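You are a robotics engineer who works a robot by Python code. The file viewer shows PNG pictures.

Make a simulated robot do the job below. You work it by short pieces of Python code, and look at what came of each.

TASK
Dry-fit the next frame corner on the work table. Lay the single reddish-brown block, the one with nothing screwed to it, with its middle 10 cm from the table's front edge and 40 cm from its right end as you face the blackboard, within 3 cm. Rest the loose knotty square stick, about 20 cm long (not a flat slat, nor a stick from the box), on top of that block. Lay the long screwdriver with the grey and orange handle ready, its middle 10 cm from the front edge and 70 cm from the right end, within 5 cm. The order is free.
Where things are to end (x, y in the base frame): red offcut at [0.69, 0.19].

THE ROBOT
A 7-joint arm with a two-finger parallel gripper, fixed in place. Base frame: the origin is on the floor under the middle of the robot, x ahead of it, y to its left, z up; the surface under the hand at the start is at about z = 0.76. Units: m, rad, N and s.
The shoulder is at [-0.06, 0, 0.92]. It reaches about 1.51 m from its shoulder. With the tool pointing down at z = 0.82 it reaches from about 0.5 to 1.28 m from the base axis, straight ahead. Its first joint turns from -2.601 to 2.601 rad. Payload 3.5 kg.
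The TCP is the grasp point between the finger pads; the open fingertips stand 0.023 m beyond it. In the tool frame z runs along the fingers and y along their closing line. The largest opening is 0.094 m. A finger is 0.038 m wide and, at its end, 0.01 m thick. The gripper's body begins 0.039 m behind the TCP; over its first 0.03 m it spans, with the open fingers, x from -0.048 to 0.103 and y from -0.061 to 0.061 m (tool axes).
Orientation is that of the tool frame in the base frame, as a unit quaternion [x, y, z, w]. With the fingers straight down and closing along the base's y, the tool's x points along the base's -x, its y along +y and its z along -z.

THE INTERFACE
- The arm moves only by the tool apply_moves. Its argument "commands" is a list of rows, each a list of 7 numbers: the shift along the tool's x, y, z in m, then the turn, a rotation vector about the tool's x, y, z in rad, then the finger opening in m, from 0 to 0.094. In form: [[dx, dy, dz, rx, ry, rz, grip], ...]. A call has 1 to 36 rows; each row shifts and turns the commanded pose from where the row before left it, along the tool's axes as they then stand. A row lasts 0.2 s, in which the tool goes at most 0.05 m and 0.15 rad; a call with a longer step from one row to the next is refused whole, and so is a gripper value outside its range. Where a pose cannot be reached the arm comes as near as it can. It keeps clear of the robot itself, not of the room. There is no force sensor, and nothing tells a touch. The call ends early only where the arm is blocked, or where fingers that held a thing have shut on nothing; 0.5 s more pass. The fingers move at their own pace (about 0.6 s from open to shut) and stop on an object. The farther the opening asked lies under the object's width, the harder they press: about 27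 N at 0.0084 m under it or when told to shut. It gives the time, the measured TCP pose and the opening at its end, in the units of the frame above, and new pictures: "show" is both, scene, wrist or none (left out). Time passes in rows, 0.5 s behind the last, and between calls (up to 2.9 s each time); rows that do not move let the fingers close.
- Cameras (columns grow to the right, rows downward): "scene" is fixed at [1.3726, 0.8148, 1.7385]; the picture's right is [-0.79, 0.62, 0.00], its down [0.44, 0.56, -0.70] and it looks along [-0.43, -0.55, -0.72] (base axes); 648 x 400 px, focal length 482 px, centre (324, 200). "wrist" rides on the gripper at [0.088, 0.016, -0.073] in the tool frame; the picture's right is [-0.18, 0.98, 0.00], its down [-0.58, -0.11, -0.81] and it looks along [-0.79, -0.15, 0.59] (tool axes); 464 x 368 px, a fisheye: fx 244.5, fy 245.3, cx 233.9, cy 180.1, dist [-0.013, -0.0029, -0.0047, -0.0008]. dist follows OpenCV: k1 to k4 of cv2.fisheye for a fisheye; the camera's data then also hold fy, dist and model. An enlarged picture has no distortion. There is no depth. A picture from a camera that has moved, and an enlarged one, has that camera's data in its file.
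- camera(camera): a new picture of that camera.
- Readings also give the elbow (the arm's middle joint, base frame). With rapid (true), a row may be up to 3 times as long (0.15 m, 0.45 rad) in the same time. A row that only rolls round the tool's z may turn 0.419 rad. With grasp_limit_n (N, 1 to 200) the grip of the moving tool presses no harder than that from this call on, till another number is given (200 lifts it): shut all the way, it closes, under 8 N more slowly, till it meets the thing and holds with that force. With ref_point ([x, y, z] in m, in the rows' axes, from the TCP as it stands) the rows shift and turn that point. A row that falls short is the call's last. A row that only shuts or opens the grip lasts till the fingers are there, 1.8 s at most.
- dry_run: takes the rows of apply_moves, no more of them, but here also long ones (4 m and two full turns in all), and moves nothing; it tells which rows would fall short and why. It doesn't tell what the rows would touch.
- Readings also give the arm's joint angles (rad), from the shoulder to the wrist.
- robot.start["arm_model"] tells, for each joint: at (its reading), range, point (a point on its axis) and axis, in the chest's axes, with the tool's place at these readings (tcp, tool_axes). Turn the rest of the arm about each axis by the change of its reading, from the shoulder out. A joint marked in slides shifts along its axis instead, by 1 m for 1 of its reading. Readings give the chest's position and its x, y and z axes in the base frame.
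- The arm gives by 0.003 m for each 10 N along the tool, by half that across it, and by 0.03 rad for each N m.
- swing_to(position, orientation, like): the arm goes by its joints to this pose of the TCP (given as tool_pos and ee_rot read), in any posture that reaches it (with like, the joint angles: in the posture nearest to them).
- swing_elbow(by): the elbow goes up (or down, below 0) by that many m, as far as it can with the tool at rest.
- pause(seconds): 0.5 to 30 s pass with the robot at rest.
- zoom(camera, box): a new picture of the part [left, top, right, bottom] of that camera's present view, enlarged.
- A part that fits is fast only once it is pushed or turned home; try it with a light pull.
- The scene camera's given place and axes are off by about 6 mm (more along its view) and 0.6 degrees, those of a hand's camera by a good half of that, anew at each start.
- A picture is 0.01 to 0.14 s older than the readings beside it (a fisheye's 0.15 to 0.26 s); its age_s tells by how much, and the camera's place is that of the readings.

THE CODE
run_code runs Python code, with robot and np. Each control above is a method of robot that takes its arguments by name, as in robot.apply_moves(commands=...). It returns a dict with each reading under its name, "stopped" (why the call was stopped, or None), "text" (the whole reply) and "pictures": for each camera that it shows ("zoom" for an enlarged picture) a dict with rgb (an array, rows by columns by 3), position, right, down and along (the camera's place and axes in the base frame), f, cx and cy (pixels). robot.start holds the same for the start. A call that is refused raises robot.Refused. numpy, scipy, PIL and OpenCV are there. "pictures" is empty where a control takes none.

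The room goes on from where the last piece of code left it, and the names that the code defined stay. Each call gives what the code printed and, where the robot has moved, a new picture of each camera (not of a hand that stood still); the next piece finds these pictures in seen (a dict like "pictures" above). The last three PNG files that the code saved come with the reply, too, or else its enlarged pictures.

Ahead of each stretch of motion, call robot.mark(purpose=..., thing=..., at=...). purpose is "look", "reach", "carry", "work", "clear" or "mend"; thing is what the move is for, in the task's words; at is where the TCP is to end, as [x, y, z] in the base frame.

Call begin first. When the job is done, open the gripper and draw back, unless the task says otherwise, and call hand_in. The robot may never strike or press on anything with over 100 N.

Request:
begin()

```text
The code runs in /workdir/runs/start0.
clock: 0.0
tool_pos: [0.8427, 0.1644, 1.074]
ee_rot: [0.0, 1.0, 0.0, 0.001]
finger_gap: 0.0939
joint angles: [-0.18, 1.915, 0.206, 0.229, 0.0, -1.915, 0.18]
elbow: [0.7509, 0.1463, 1.2154]
chest position: [-0.0615, 0.0, 0.9207]
chest axes: [[1.0, -0.0002, 0.0001], [0.0002, 1.0, -0.0005], [-0.0001, 0.0005, 1.0]]
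at 0 s; pictures: scene, wrist
```

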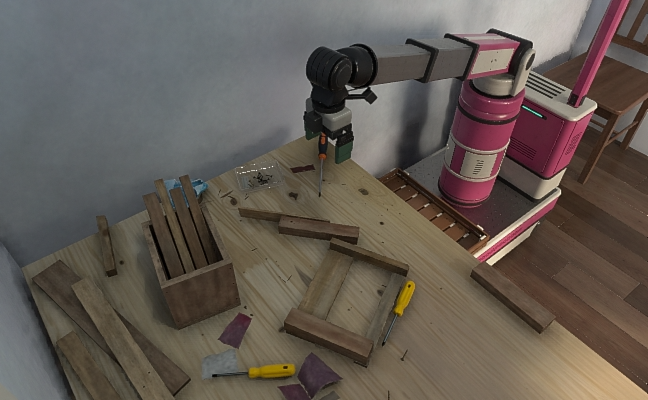

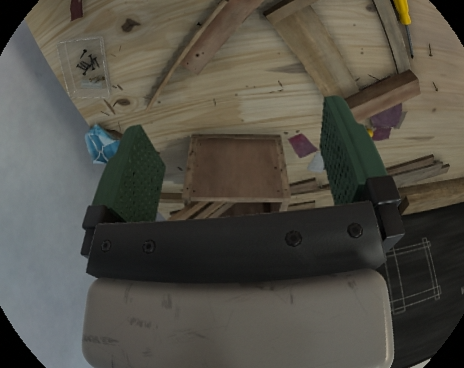

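```python
print(robot.start.keys())
print(robot.start['arm_model'])
for k,v in robot.start['pictures'].items():
    print(k,{a:b for a,b in v.items() if a!='rgb'})
from PIL import Image
import cv2
def save(p,name,s=1):
    im=Image.fromarray(p['rgb'] if isinstance(p,dict) else p)
    if s!=1: im=im.resize((int(im.width*s),int(im.height*s)),Image.LANCZOS)
    im.save(name)
save(robot.start['pictures']['scene'],'s.png',2.5)
z=robot.zoom(camera='scene',box=[200,120,440,280]); print(z['text']); print({a:b for a,b in z['pictures']['zoom'].items() if a!='rgb'}, z['pictures']['zoom']['rgb'].shape)
save(z['pictures']['zoom'],'z1.png')
z=robot.zoom(camera='scene',box=[420,230,600,360]);save(z['pictures']['zoom'],'z2.png')
```

```text
dict_keys(['stopped', 'text', 'clock', 'tool_pos', 'ee_rot', 'finger_gap', 'joint angles', 'elbow', 'chest position', 'chest axes', 'pictures', 'arm_model'])
{'at': [-0.17959, 1.91463, 0.20665, 0.22777, -0.00017, -1.91463, 0.17977], 'range': [[-2.56563, 2.56563], [0.66323, 2.40855], [0.0, 0.40143], [0.0, 0.40143], [-2.86234, 2.86234], [-2.00713, 2.00713], [-3.00197, 3.00197]], 'point': [[0.0001, -0.0004, -0.1291], [0.0001, -0.0004, 0.0009], [0.5806, 0.1048, 0.2121], [0.8102, 0.1465, 0.2956], [0.8102, 0.1465, 0.2956], [0.9028, 0.1633, 0.3293], [0.9028, 0.1633, 0.2643]], 'axis': [[-0.0001, 0.0005, -1.0], [0.1786, -0.9839, -0.0005], [0.9264, 0.168, 0.337], [0.9264, 0.168, 0.337], [0.9264, 0.168, 0.337], [0.1786, -0.9839, -0.0004], [-0.0001, 0.0004, -1.0]], 'slides': [False, False, True, True, False, False, False], 'tcp': [0.9028, 0.1633, 0.1573], 'tool_axes': [[-1.0, 0.0002, 0.0001], [0.0002, 1.0, 0.0004], [-0.0001, 0.0004, -1.0]]}
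scene {'position': array([1.3726, 0.8148, 1.7385]), 'right': array([-0.7852,  0.6192,  0.    ]), 'down': array([ 0.4439,  0.563 , -0.6972]), 'along': array([-0.4317, -0.5474, -0.7169]), 'f': 481.5, 'cx': 324.0, 'cy': 200.0, 'age_s': 0.05}
wrist {'position': array([0.7549, 0.1804, 1.1481]), 'right': array([ 1.849e-01,  9.827e-01, -2.000e-04]), 'down': array([ 0.5821, -0.1094,  0.8058]), 'along': array([ 0.7919, -0.1491, -0.5923]), 'f': 244.5, 'cx': 233.9, 'cy': 180.1, 'fy': 245.3, 'dist': array([-0.013 , -0.0029, -0.0047, -0.0008]), 'model': 'fisheye', 'age_s': 0.237}
2.50 times; it has an f, cx and cy of its own
{'position': array([1.3726, 0.8148, 1.7385]), 'right': array([-0.7852,  0.6192,  0.    ]), 'down': array([ 0.4439,  0.563 , -0.6972]), 'along': array([-0.4317, -0.5474, -0.7169]), 'f': 1203.7, 'cx': 334.0, 'cy': 200.0, 'age_s': 0.05} (400, 648, 3)
at 0 s; pictures: s.png, z1.png, z2.png
```

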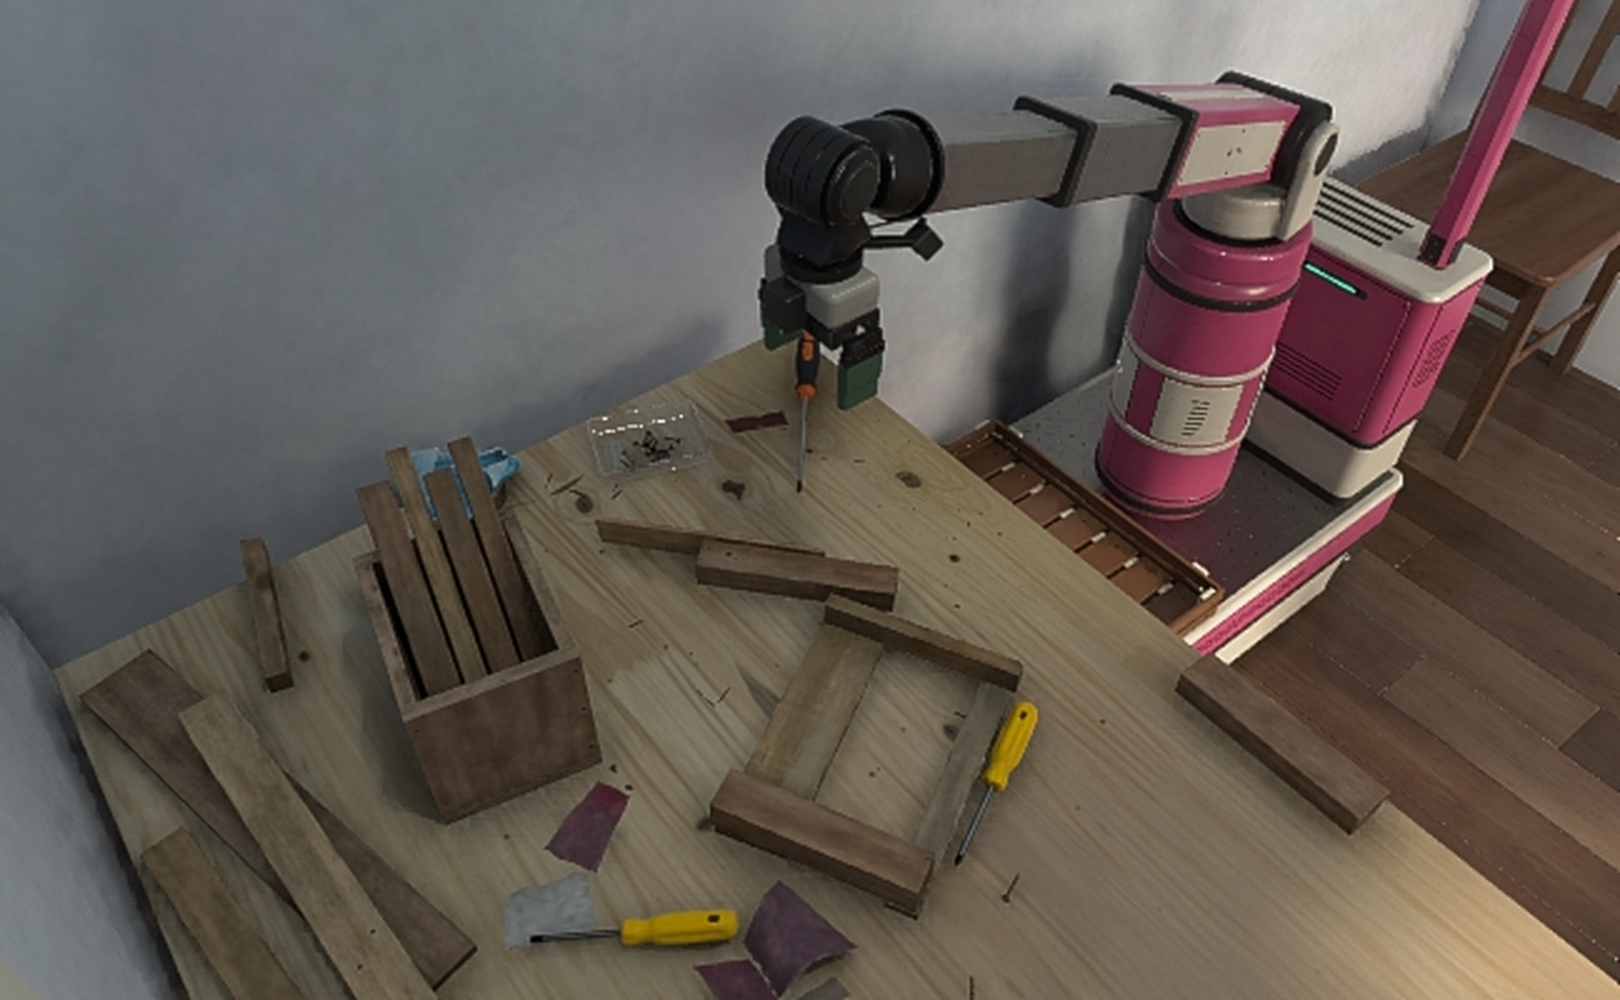

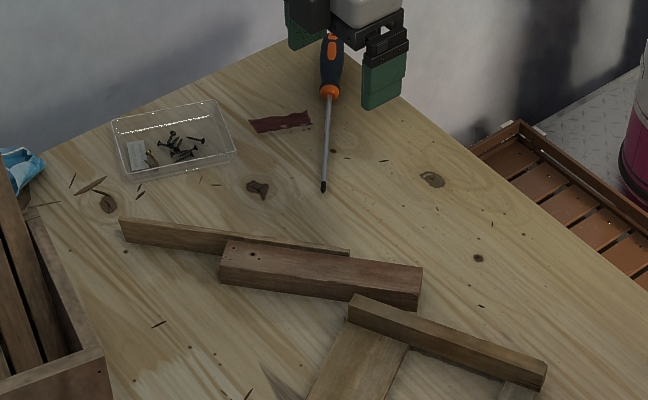

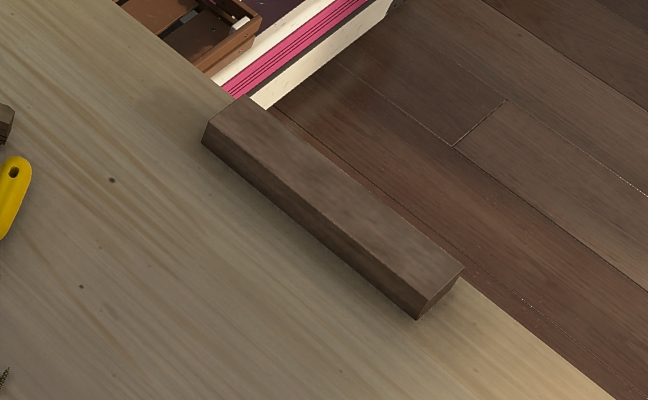

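```python
S=robot.start['pictures']['scene']
def ray(p,u,v):
    if p.get('model')=='fisheye':
        K=np.array([[p['f'],0,p['cx']],[0,p['fy'],p['cy']],[0,0,1]])
        x,y=cv2.fisheye.undistortPoints(np.array([[[u,v]]],float),K,np.array(p['dist']))[0,0]
    else: x,y=(u-p['cx'])/p['f'],(v-p['cy'])/p.get('fy',p['f'])
    d=p['along']+x*p['right']+y*p['down']; return d/np.linalg.norm(d)
def hit(p,u,v,z=0.76):
    d=ray(p,u,v); return p['position']+d*(z-p['position'][2])/d[2]
def proj(p,P):
    P=np.asarray(P,float); d=P-p['position']
    x,y,z=d@p['right'],d@p['down'],d@p['along']
    if p.get('model')=='fisheye':
        r=np.hypot(x,y); th=np.arctan2(r,z); k=p['dist']
        td=th*(1+k[0]*th**2+k[1]*th**4+k[2]*th**6+k[3]*th**8)
        return np.stack([p['cx']+p['f']*td*x/r,p['cy']+p['fy']*td*y/r],-1)
    return np.stack([p['cx']+p['f']*x/z,p['cy']+p.get('fy',p['f'])*y/z],-1)
def top(p,x0,x1,y0,y1,z=0.76,res=0.001,grid=0.1):
    xs=np.arange(x1,x0,-res); ys=np.arange(y1,y0,-res)
    X,Y=np.meshgrid(xs,ys,indexing='ij')
    uv=proj(p,np.stack([X,Y,np.full_like(X,z)],-1)).astype(np.float32)
    im=cv2.remap(np.ascontiguousarray(p['rgb']),uv[...,0],uv[...,1],cv2.INTER_CUBIC)
    im=np.clip((im/255.)**0.75*270,0,255).astype(np.uint8)
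    if grid:
        for x in np.arange(np.ceil(x0/grid)*grid,x1,grid):
            r=int(round((x1-x)/res)); im[r:r+1,::3]=(0,255,255); cv2.putText(im,'%.2f'%x,(2,r-2),0,0.4,(255,255,0))
        for y in np.arange(np.ceil(y0/grid)*grid,y1,grid):
            c=int(round((y1-y)/res)); im[::3,c:c+1]=(0,255,255); cv2.putText(im,'%.2f'%y,(c+2,12),0,0.4,(255,255,0))
    return im
save(top(S,0.45,1.5,-0.35,0.95),'t.png')
z=robot.zoom(camera='scene',box=[70,205,160,285]);Zst=z['pictures']['zoom'];save(Zst,'z1.png',2)
z=robot.zoom(camera='scene',box=[280,125,370,205]);Zsd=z['pictures']['zoom'];save(Zsd,'z2.png',2)
```

```text
at 0 s; pictures: t.png, z1.png, z2.png
```

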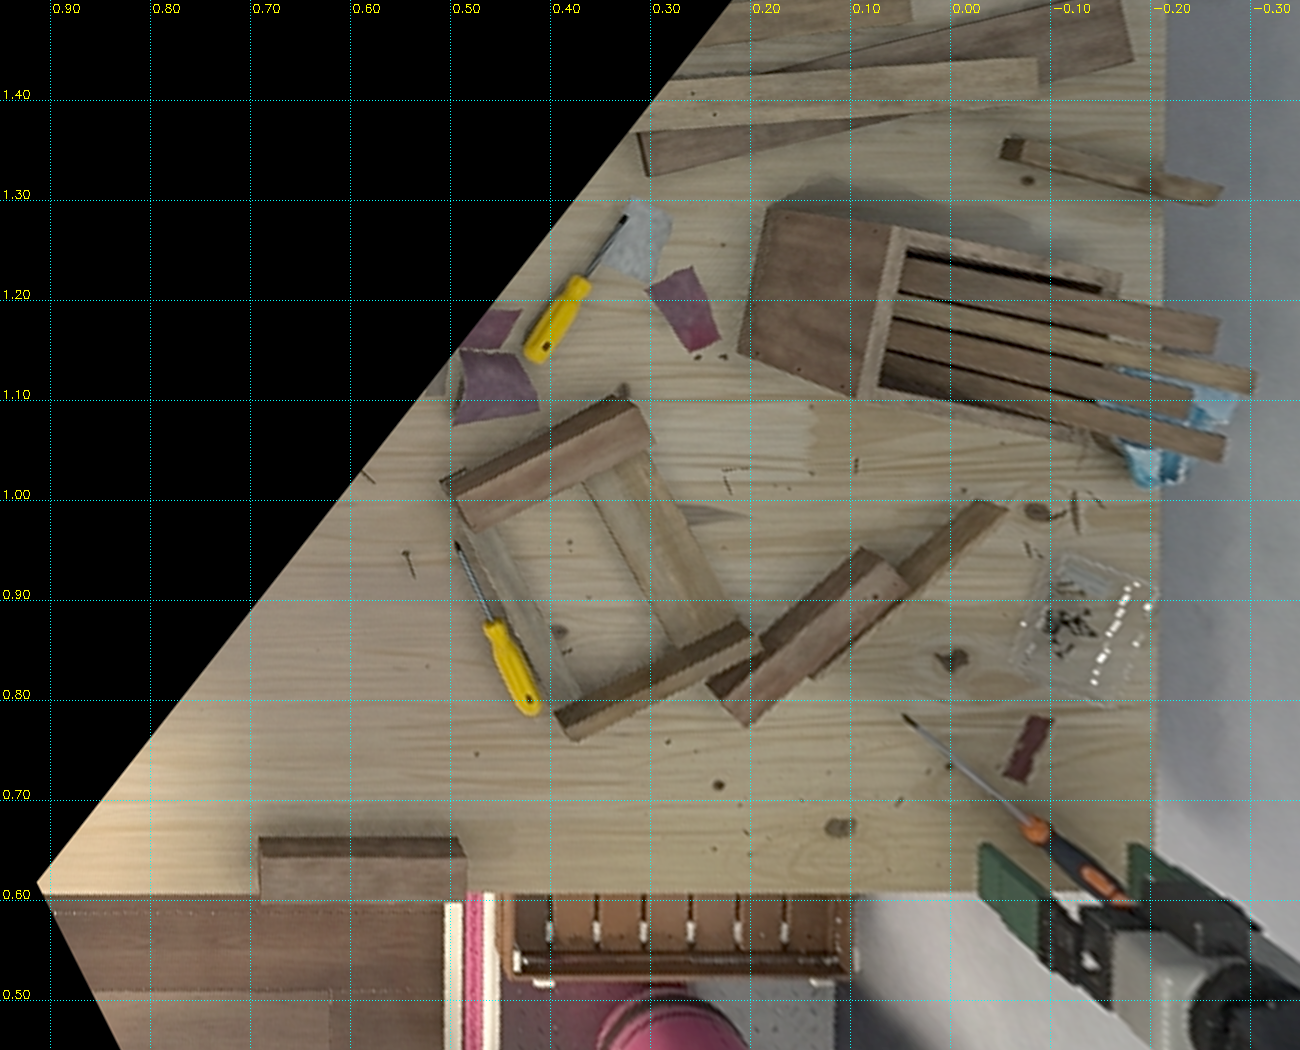

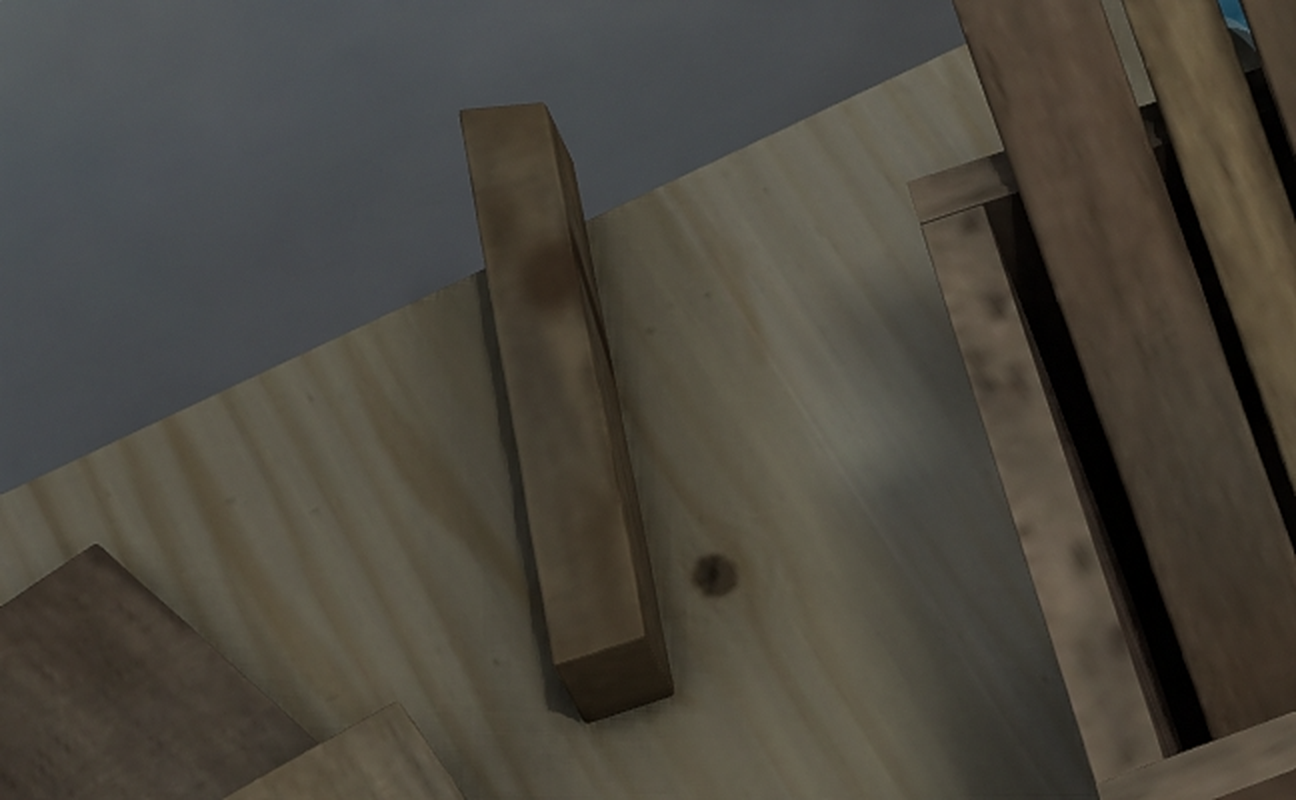

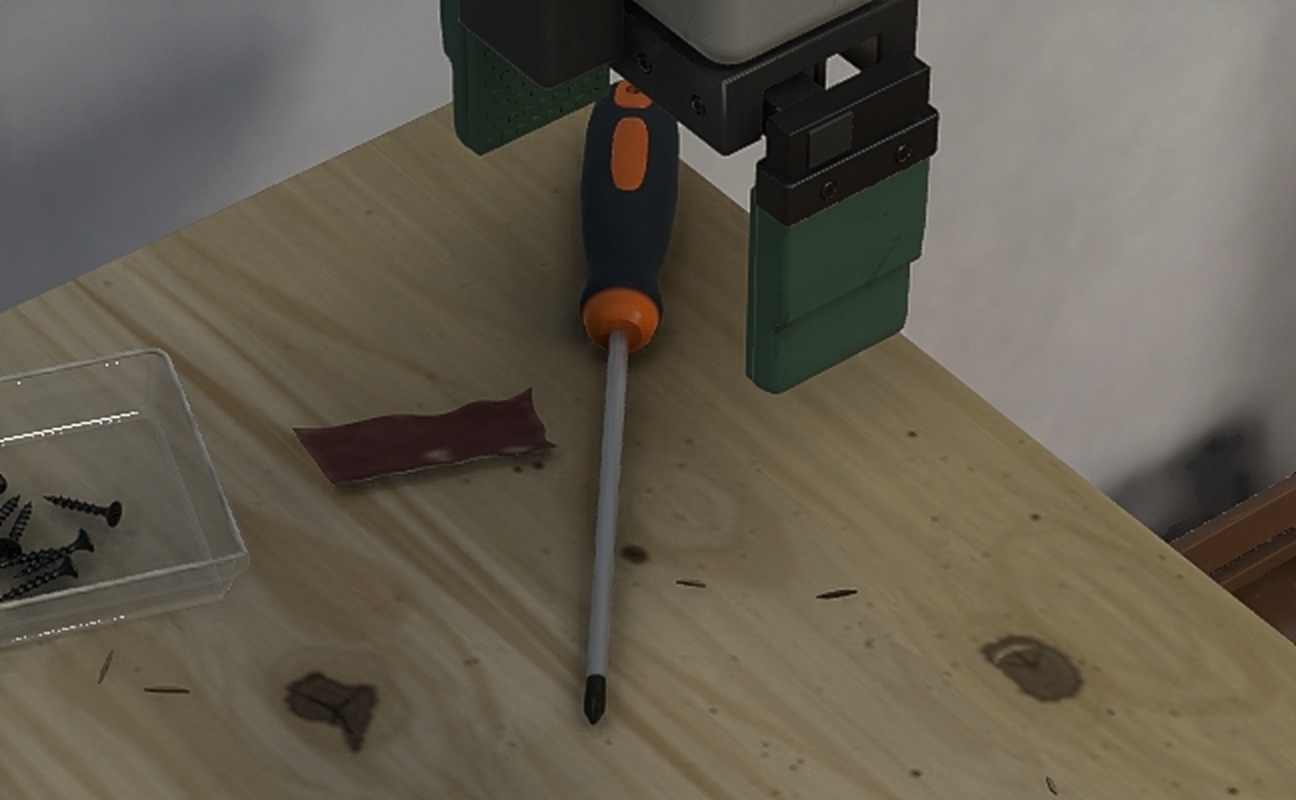

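```python
W0=robot.start['pictures']['wrist']
save(top(W0,0.6,1.5,-0.35,0.75),'t.png')
save(W0,'w.png',3)
z=robot.zoom(camera='scene',box=[90,160,290,335]);Zbox=z['pictures']['zoom'];save(Zbox,'z1.png',2.5)
```

```text
at 0 s; pictures: t.png, w.png, z1.png
```

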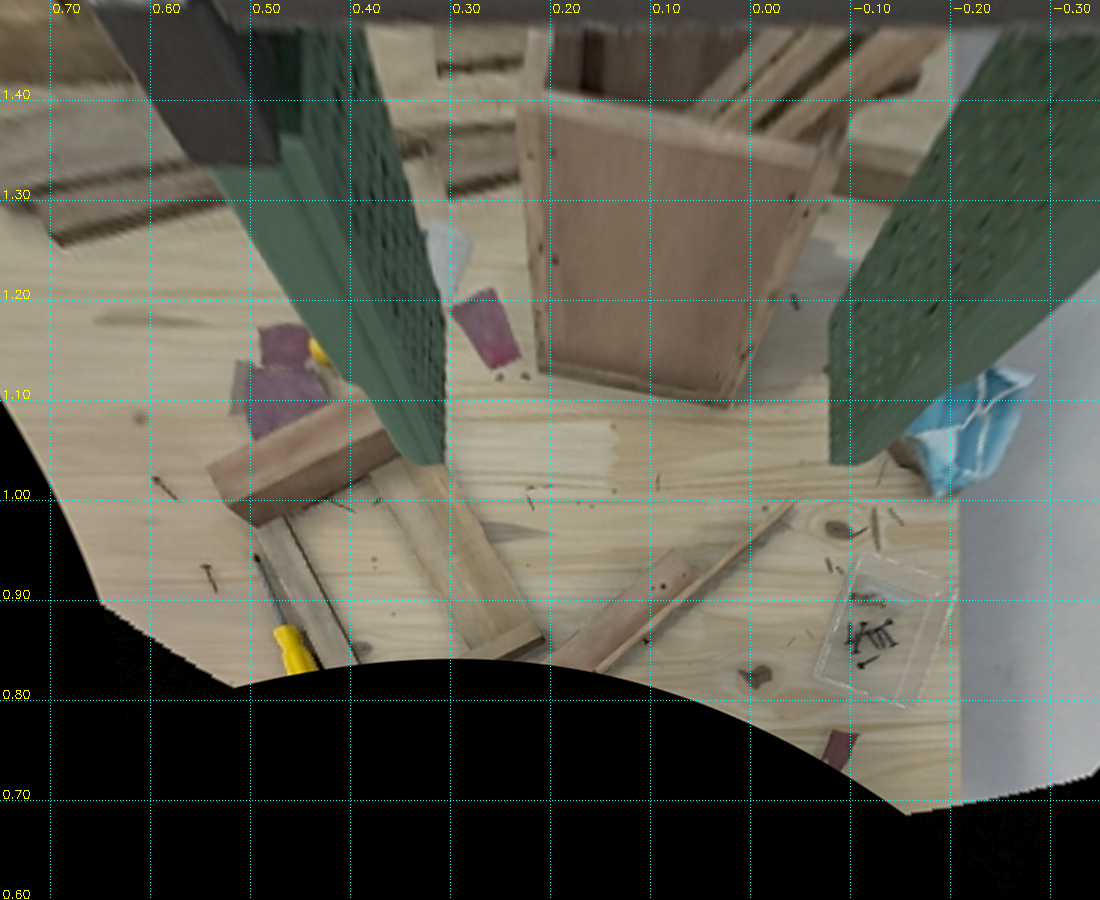

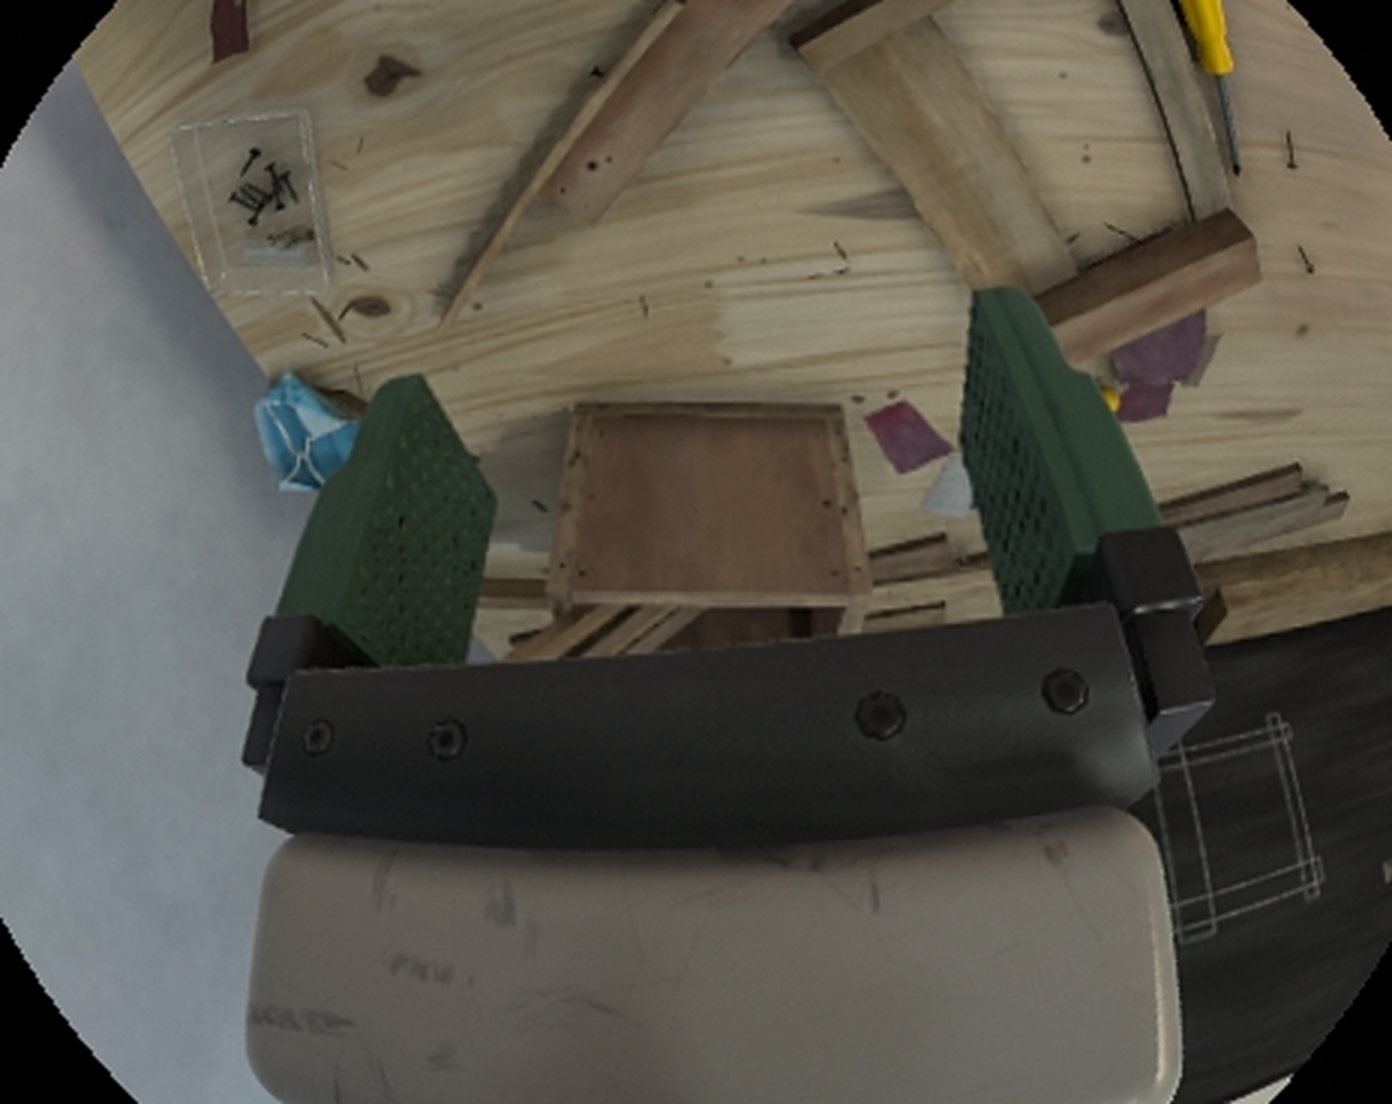

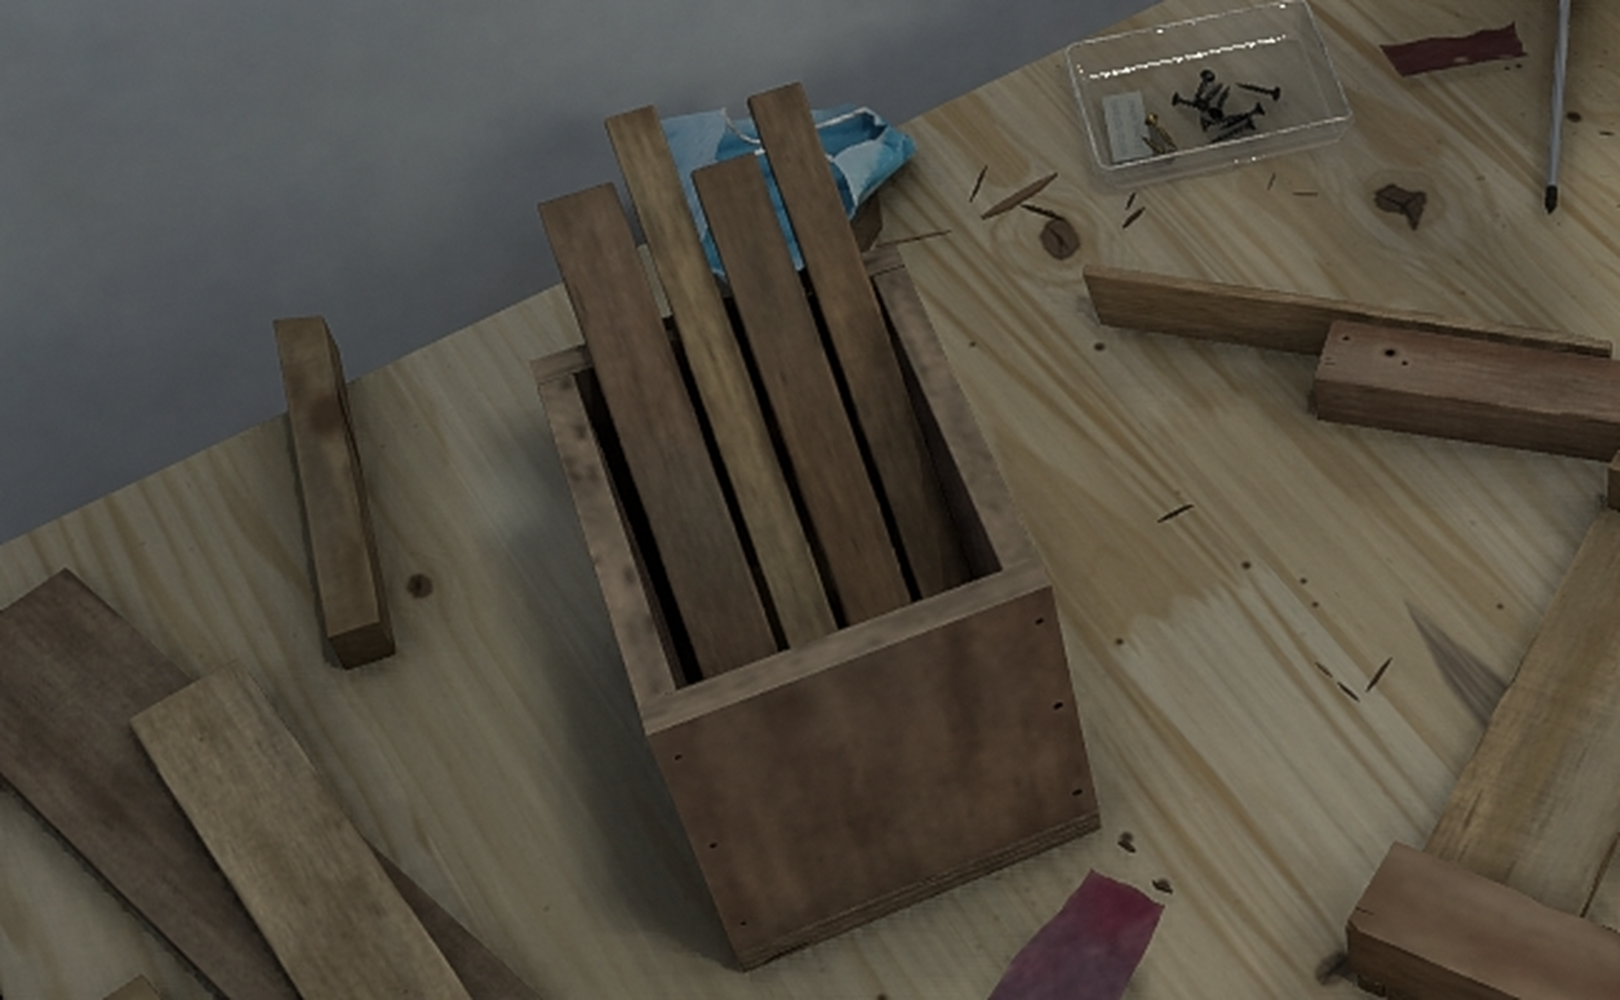

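```python
from scipy.spatial.transform import Rotation as Rot, Slerp
from scipy.optimize import least_squares
def corr(p,dp,dr):
    q=dict(p); R=Rot.from_rotvec(dr).as_matrix()
    q['position']=p['position']+dp
    for k in('right','down','along'): q[k]=R@p[k]
    return q
M=[(Zbox,1400,203,390,76),(Zbox,1060,239,368,306),(Zbox,1099,347,477,306),(Zbox,1175,513,644,306),(Zbox,1126,842,858,399),(Zbox,1162,885,893,394),(Zbox,1093,870,866,417),(Zbox,1163,906,906,401),(Zbox,1246,565,709,284),(Zbox,1119,641,727,361),(Zbox,1380,674,840,251),(S,1011,887,1291,150),(S,872,773,1086,159)]
tp=np.array(robot.start['tool_pos'])
G=[(tp+[0.019,0.057,-0.023],772,395),(tp+[-0.019,0.057,-0.023],906,329),(tp+[0.019,-0.047,-0.023],478,155)]
def res(x):
    r=[]
    w=corr(W0,x[6:9],x[9:12])
    for p,u,v,a,b in M:
        P=hit(corr(p,x[:3],x[3:6]),u/2.5,v/2.5,x[12]); r+=list((proj(w,P)-[a/3,b/3])/0.7)
    for P,u,v in G: r+=list((proj(corr(Zsd,x[:3],x[3:6]),P)-[u/2,v/2])/4)
    s=corr(S,x[:3],x[3:6])
    r+=list(x[:3]/0.006)+list(x[3:6]/0.008)+list(x[6:9]/0.003)+list(x[9:12]/0.005)+[(x[12]-0.76)/0.005]
    return np.array(r)
print(res(np.r_[np.zeros(12),0.76]).round(1))
f=least_squares(res,np.r_[np.zeros(12),0.76]);X=f.x;print(X.round(4));print(f.fun.round(1)); print(np.sqrt(np.diag(np.linalg.inv(f.jac.T@f.jac))).round(4))
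def SC(p): return corr(p,X[:3],X[3:6])
save(top(SC(S),0.45,1.5,-0.35,0.95,z=X[12]),'t.png')
z=robot.zoom(camera='scene',box=[460,255,570,340]);Zb=z['pictures']['zoom'];save(Zb,'z1.png',2)
```

```text
[ 7.9 10.   8.1  8.4  6.5  9.2  5.2  9.4  1.7  8.2  1.3  8.5 -0.1  7.2
  0.2  6.8  4.9  9.8  4.1  9.   4.3  9.8 -1.9  8.   1.6 10.4  2.8 -2.9
  2.8 -3.5  3.1 -2.6  0.   0.   0.   0.   0.   0.   0.   0.   0.   0.
  0.   0.   0. ]
[-1.900e-03  3.700e-03 -3.400e-03 -6.200e-03  6.300e-03 -9.000e-04
  2.200e-03 -3.000e-04 -4.000e-04 -4.300e-03 -3.900e-03 -1.800e-03
  7.574e-01]
[-0.5 -0.7  1.  -0.1  0.   0.3  0.2  0.2 -0.2  0.7 -0.2  0.9 -1.8 -0.1
 -1.2 -0.7  0.5  0.3  0.5  0.7  1.2 -0.2 -0.9 -1.   0.9 -0.1 -0.2  0.2
 -0.2 -0.4  0.2  0.6 -0.3  0.6 -0.6 -0.8  0.8 -0.1  0.7 -0.1 -0.1 -0.9
 -0.8 -0.4 -0.5]
[0.0045 0.0045 0.0047 0.0036 0.0041 0.0039 0.0022 0.0023 0.0021 0.0035
 0.0038 0.0041 0.0031]
at 0 s; pictures: t.png, z1.png
```

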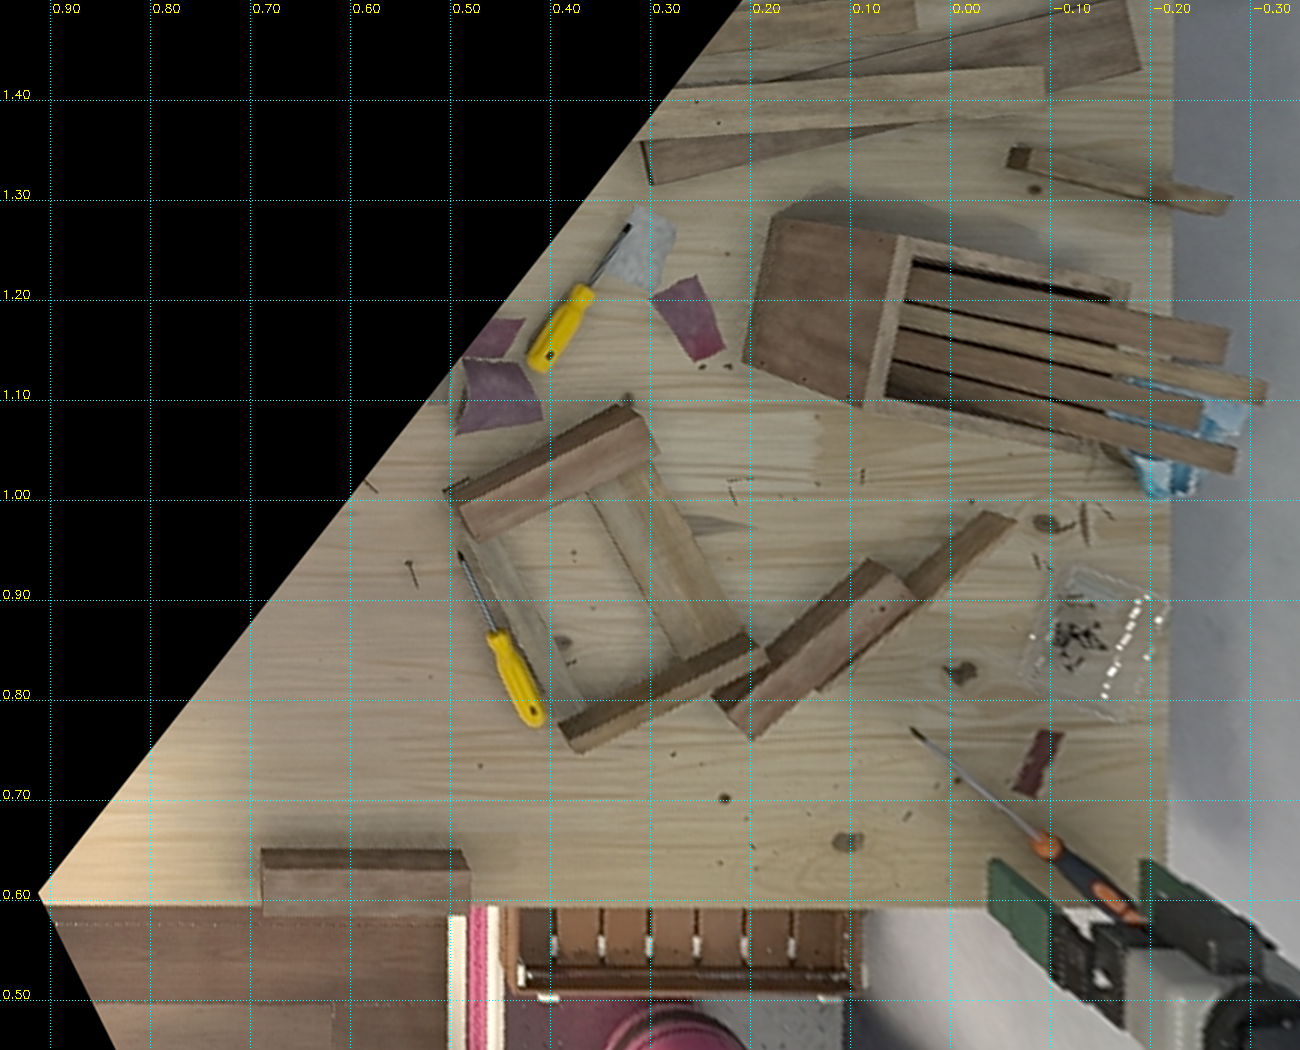

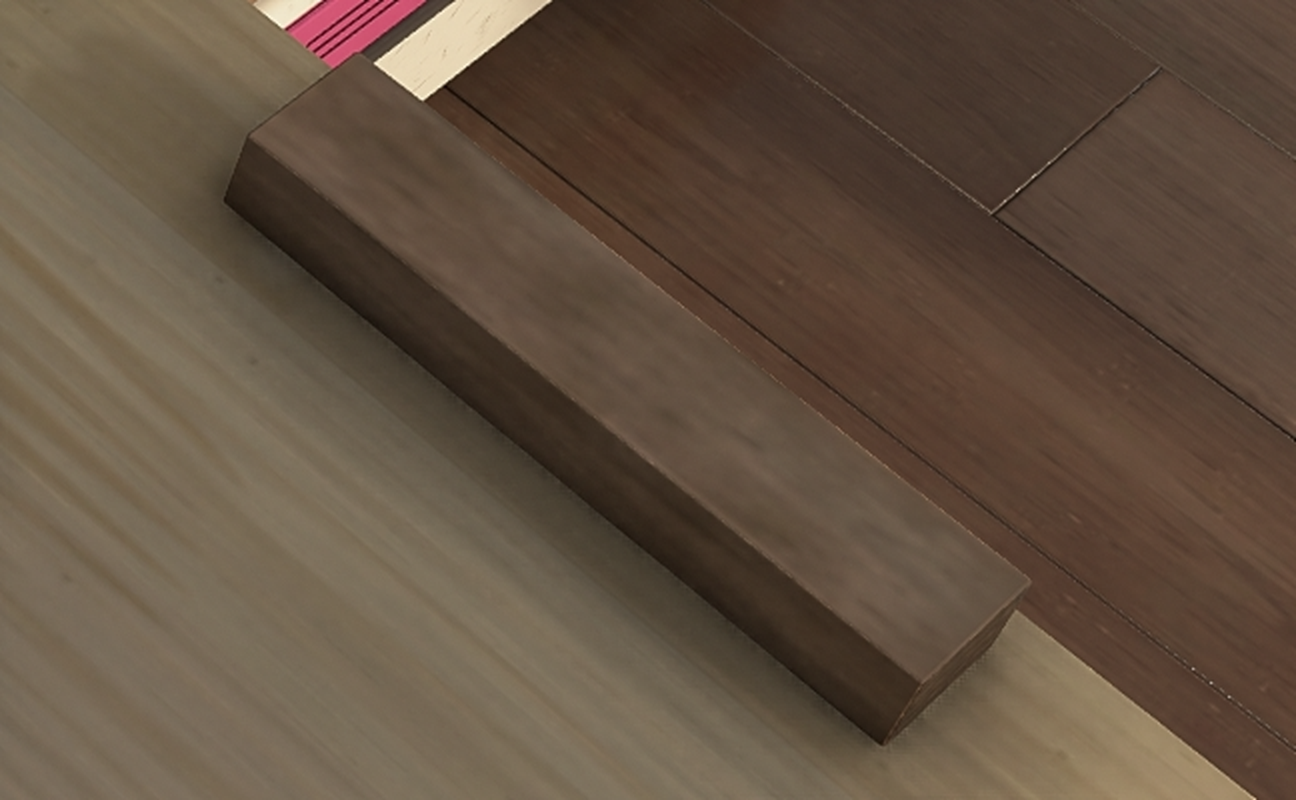

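```python
ZT=0.758
def height(p,b,t,s):
    B=hit(p,b[0]/s,b[1]/s,ZT)
    hs=np.arange(0,0.3,0.0005); e=[np.linalg.norm(proj(p,B+[0,0,h])-np.array(t)/s) for h in hs]
    return B.round(4),hs[np.argmin(e)],round(min(e),1)
b=SC(Zb)
print(height(b,(224,203),(248,137),2),height(b,(885,745),(920,683),2))
h=height(b,(885,745),(920,683),2)[1]
C=np.array([hit(b,u/2,v/2,ZT+h) for u,v in[(248,137),(358,53),(1031,582),(920,683)]]);print(C.round(4),C.mean(0))
s=SC(Zst)
print('stick',height(s,(586,722),(555,665),2),height(s,(673,694),(645,637),2))
h=height(s,(586,722),(555,665),2)[1]
C=np.array([hit(s,u/2,v/2,ZT+h) for u,v in[(555,665),(645,637),(545,103),(461,111)]]);print(C.round(4),C.mean(0))
s=SC(Zbox)
print('box',height(s,(743,970),(645,735),2.5),height(s,(1100,826),(1053,585),2.5))
h=height(s,(743,970),(645,735),2.5)[1]
C=np.array([hit(s,u/2.5,v/2.5,ZT+h) for u,v in[(645,735),(1053,585),(897,245),(531,360)]]);print(C.round(4))
for z in (0.88,0.9,0.92,0.94,0.96):
    print(z,[hit(s,u/2.5,v/2.5,z)[:2].round(3) for u,v in[(539,204),(611,183),(606,118),(653,106),(693,172),(749,96),(800,83)]])
s=SC(Zsd)
print('sd',hit(s,594/2,724/2,ZT+0.003),hit(s,620/2,320/2,ZT+0.013),hit(s,632/2,85/2,ZT+0.02))
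print('w',np.linalg.norm(hit(s,581/2,190/2,ZT+0.016)-hit(s,679/2,190/2,ZT+0.016)))
z=robot.zoom(camera='wrist',box=[145,170,235,235]);Zw=z['pictures']['zoom'];save(Zw,'z1.png',2)
z=robot.zoom(camera='scene',box=[290,20,450,170]);Zarm=z['pictures']['zoom'];save(Zarm,'z2.png',2)
z=robot.zoom(camera='scene',box=[380,0,648,200]);save(z['pictures']['zoom'],'z3.png',2)
```

```text
(array([0.6524, 0.492 , 0.758 ]), np.float64(0.029), np.float64(0.3)) (array([0.6523, 0.6918, 0.758 ]), np.float64(0.028), np.float64(2.0))
[[0.6518 0.4917 0.786 ]
 [0.6077 0.492  0.786 ]
 [0.6085 0.6917 0.786 ]
 [0.6526 0.6911 0.786 ]] [0.63014804 0.59161601 0.786     ]
stick (array([ 1.3525, -0.0577,  0.758 ]), np.float64(0.0235), np.float64(0.3)) (array([ 1.3324, -0.0526,  0.758 ]), np.float64(0.0235), np.float64(0.6))
[[ 1.3525 -0.0577  0.7815]
 [ 1.3322 -0.0524  0.7815]
 [ 1.2859 -0.2422  0.7815]
 [ 1.3047 -0.2533  0.7815]] [ 1.31883071 -0.15141125  0.7815    ]
box (array([1.2833, 0.18  , 0.758 ]), np.float64(0.162), np.float64(0.1)) (array([1.1383, 0.2106, 0.758 ]), np.float64(0.1615), np.float64(2.5))
[[ 1.2833  0.1802  0.92  ]
 [ 1.1364  0.212   0.92  ]
 [ 1.0967  0.0197  0.92  ]
 [ 1.242  -0.0134  0.92  ]]
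0.88 [array([ 1.195, -0.14 ]), array([ 1.164, -0.133]), array([ 1.148, -0.174]), array([ 1.128, -0.168]), array([ 1.133, -0.117]), array([ 1.09 , -0.147]), array([ 1.068, -0.14 ])]
0.9 [array([ 1.199, -0.117]), array([ 1.169, -0.11 ]), array([ 1.153, -0.15 ]), array([ 1.134, -0.145]), array([ 1.138, -0.095]), array([ 1.097, -0.124]), array([ 1.075, -0.118])]
0.92 [array([ 1.203, -0.095]), array([ 1.174, -0.088]), array([ 1.159, -0.127]), array([ 1.139, -0.122]), array([ 1.144, -0.073]), array([ 1.103, -0.102]), array([ 1.082, -0.096])]
0.94 [array([ 1.207, -0.073]), array([ 1.179, -0.066]), array([ 1.164, -0.104]), array([ 1.145, -0.099]), array([ 1.149, -0.051]), array([ 1.11 , -0.079]), array([ 1.089, -0.073])]
0.96 [array([ 1.211, -0.05 ]), array([ 1.184, -0.044]), array([ 1.169, -0.081]), array([ 1.151, -0.076]), array([ 1.155, -0.029]), array([ 1.117, -0.057]), array([ 1.096, -0.051])]
sd [0.77568407 0.04677115 0.761     ] [ 0.66690127 -0.07961739  0.771     ] [ 0.59636599 -0.16308348  0.778     ]
w 0.031102202335275504
at 0 s; pictures: z1.png, z2.png, z3.png
```

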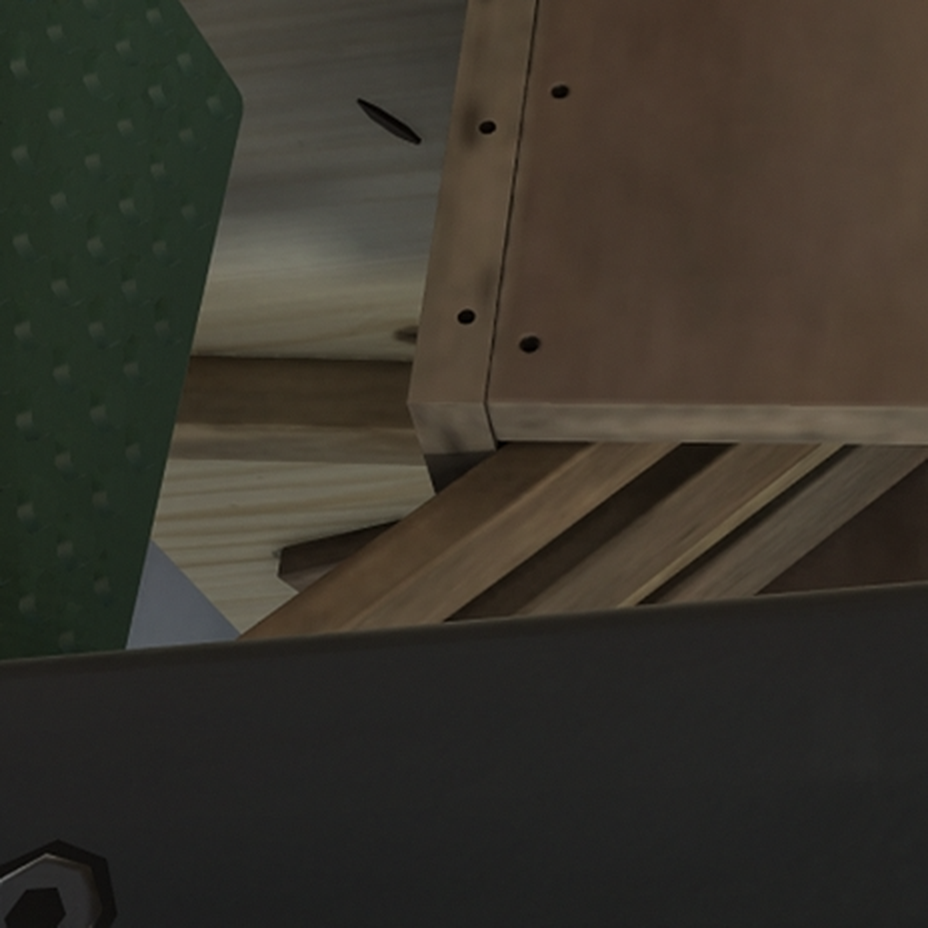

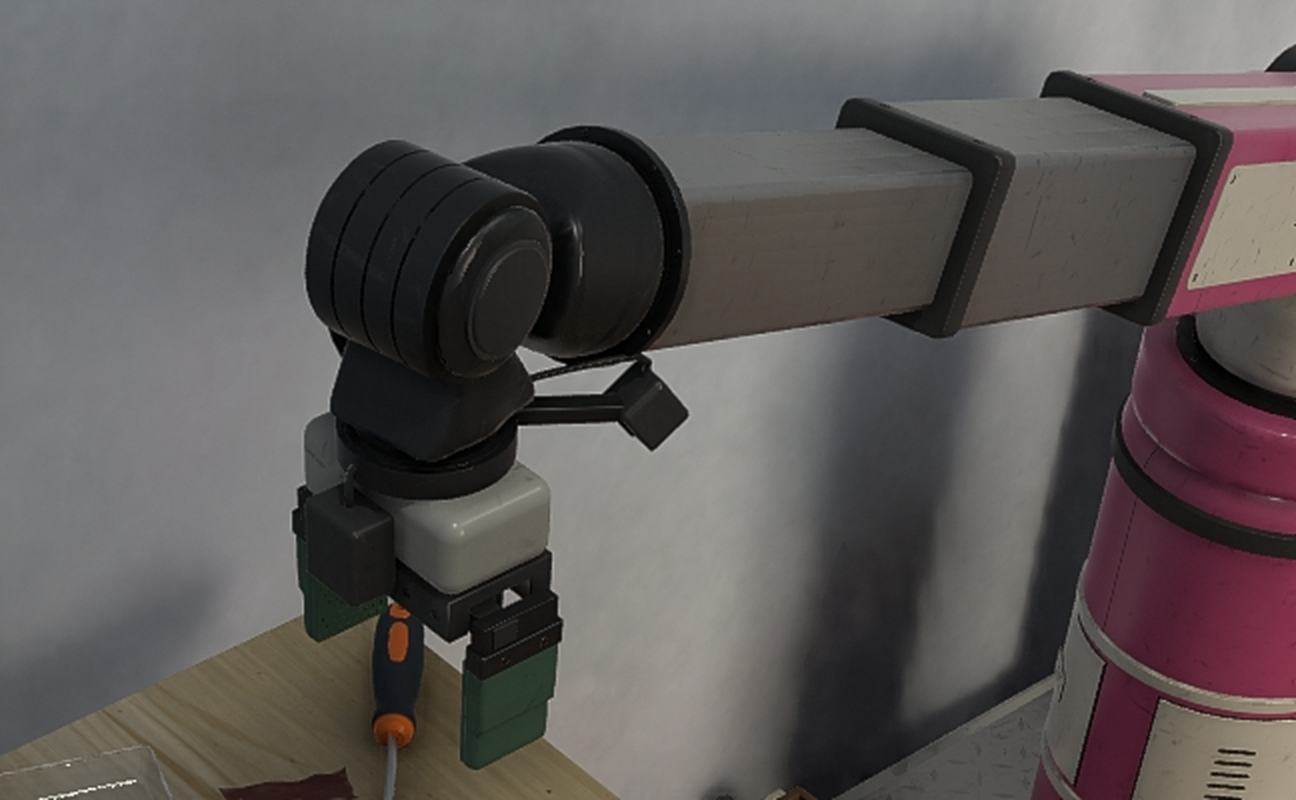

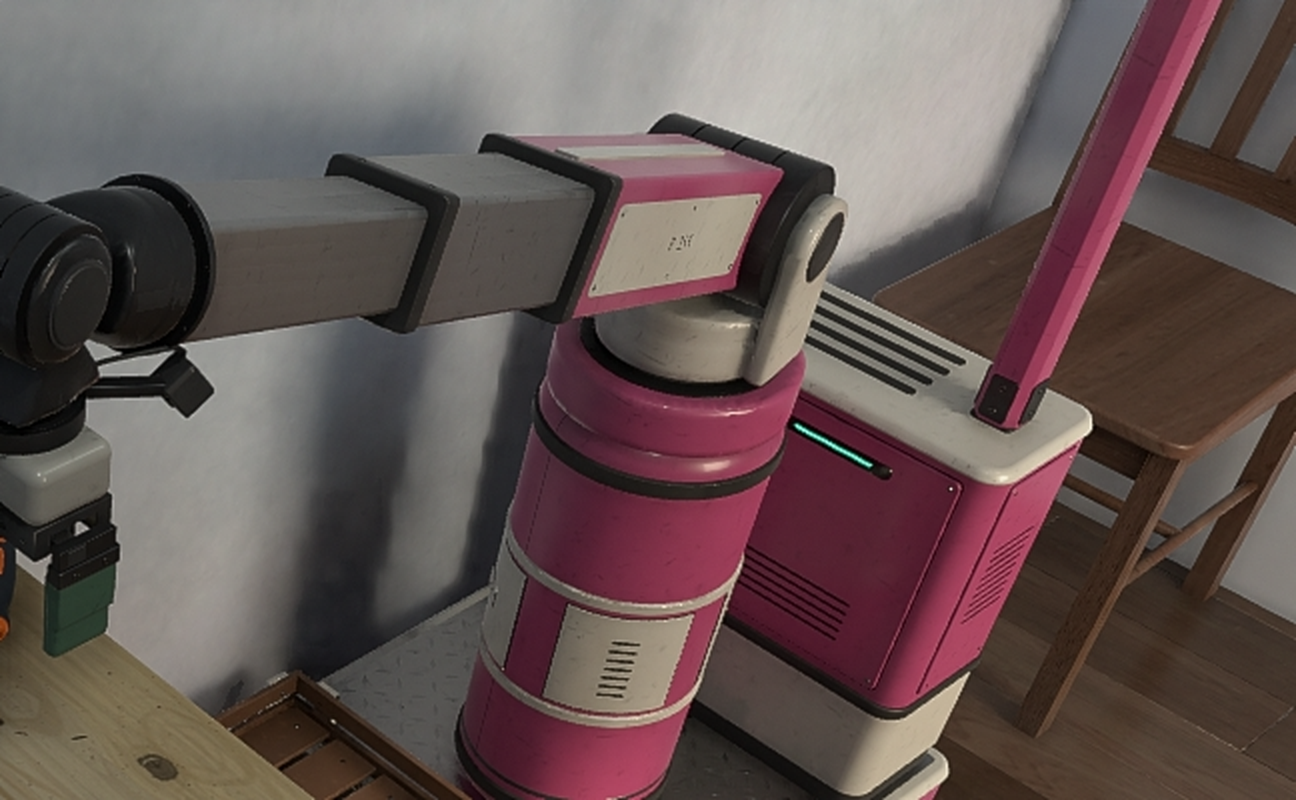

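```python
a=SC(Zarm)
for z in (0,0.06,0.1): print(z,hit(a,1055/2,678/2,z).round(3),hit(a,850/2,793/2,z).round(3))
def ori(yawx,tilt=0,tdir=0):
    # yawx: heading of the tool's x (deg); tilt: fingers lean toward heading tdir
    a=np.radians(yawx); x=np.array([np.cos(a),np.sin(a),0]); z=np.array([0,0,-1.]); R=Rot.from_matrix(np.c_[x,np.cross(z,x),z])
    d=np.array([np.cos(np.radians(tdir)),np.sin(np.radians(tdir)),0])
    return Rot.from_rotvec(np.cross(z,d)*np.radians(tilt))*R
cur={'p':np.array(robot.start['tool_pos']),'R':Rot.from_quat(robot.start['ee_rot']),'g':0.094}
def rows_from(poses,c=None):
    c=c or cur; p,R=c['p'],c['R']; out=[]
    for q,Q,g in poses:
        out.append([*map(float,R.inv().apply(np.array(q)-p)),*map(float,(R.inv()*Q).as_rotvec()),float(g)]); p,R=np.array(q),Q
    return out
for yx in (-90,90):
    print(yx,robot.dry_run(commands=rows_from([([0.63,0.592,0.87],ori(yx),0.07),([0.63,0.592,0.785],ori(yx),0.07),([0.69,0.19,0.785],ori(yx),0.07),([0.63,-0.12,0.783],ori(yx-40),0.07)]))['text'])
    for t in (12,15,17,20):
        print(yx,t,robot.dry_run(commands=rows_from([([1.0,-0.15,0.95],ori(yx-13.8,t,-13.8),0.05),([1.319-0.015*np.sin(np.radians(t)),-0.151,0.79],ori(yx-13.8,t,-13.8),0.05)]))['text'])
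```

```text
0 [-0.504 -0.429 -0.   ] [-0.2   -0.434  0.   ]
0.06 [-0.44  -0.386  0.06 ] [-0.146 -0.39   0.06 ]
0.1 [-0.396 -0.357  0.1  ] [-0.11  -0.361  0.1  ]
-90 every row is in reach
-90 12 every row is in reach
-90 15 every row is in reach
-90 17 every row is in reach
-90 20 every row is in reach
90 every row is in reach
90 12 every row is in reach
90 15 every row is in reach
90 17 every row is in reach
90 20 every row is in reach
at 0 s; pictures: scene, wrist
```

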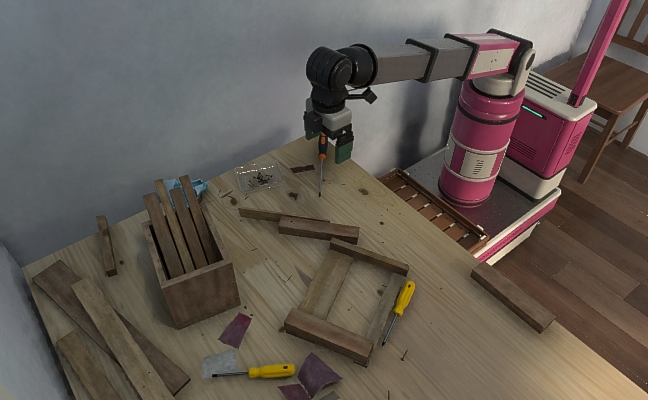

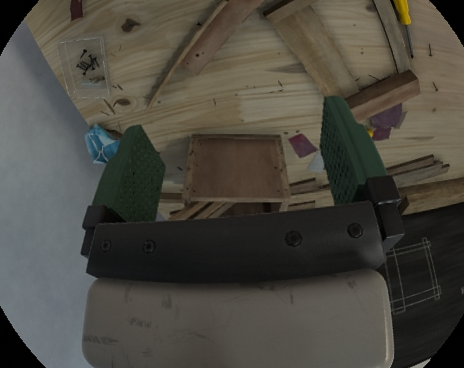

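```python
sh=np.array([-0.0614,0,0.9216])
for t in (4,6,8,10,11,12,13,14):
    P=np.array([1.319-0.015*np.sin(np.radians(t)),-0.151,0.79]);R=ori(-103.8,t,-13.8)
    w=P-R.apply([0,0,0.172])
    print(t,round(np.linalg.norm(w-sh),4),robot.dry_run(commands=rows_from([([1.0,-0.15,0.95],R,0.05),(P,R,0.05)]))['text'])
```

```text
4 1.3763 would fall short: row 2 (row 2: joint 3, 4 at its end (1 is at the shoulder); short by 0.029 m and 0.0 rad; no clear posture reaches the last pose from here)
6 1.3698 would fall short: row 2 (row 2: joint 3, 4 at its end (1 is at the shoulder); short by 0.022 m and 0.0 rad; no clear posture reaches the last pose from here)
8 1.3634 would fall short: row 2 (row 2: joint 3, 4 at its end (1 is at the shoulder); short by 0.014 m and 0.0 rad; no clear posture reaches the last pose from here)
10 1.357 would fall short: row 2 (row 2: joint 3, 4 at its end (1 is at the shoulder); short by 0.007 m and 0.0 rad; no clear posture reaches the last pose from here)
11 1.3538 would fall short: row 2 (row 2: joint 3, 4 at its end (1 is at the shoulder); short by 0.004 m and 0.0 rad; no clear posture reaches the last pose from here)
12 1.3506 every row is in reach
13 1.3474 every row is in reach
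14 1.3443 every row is in reach
at 0 s; pictures: scene, wrist
```

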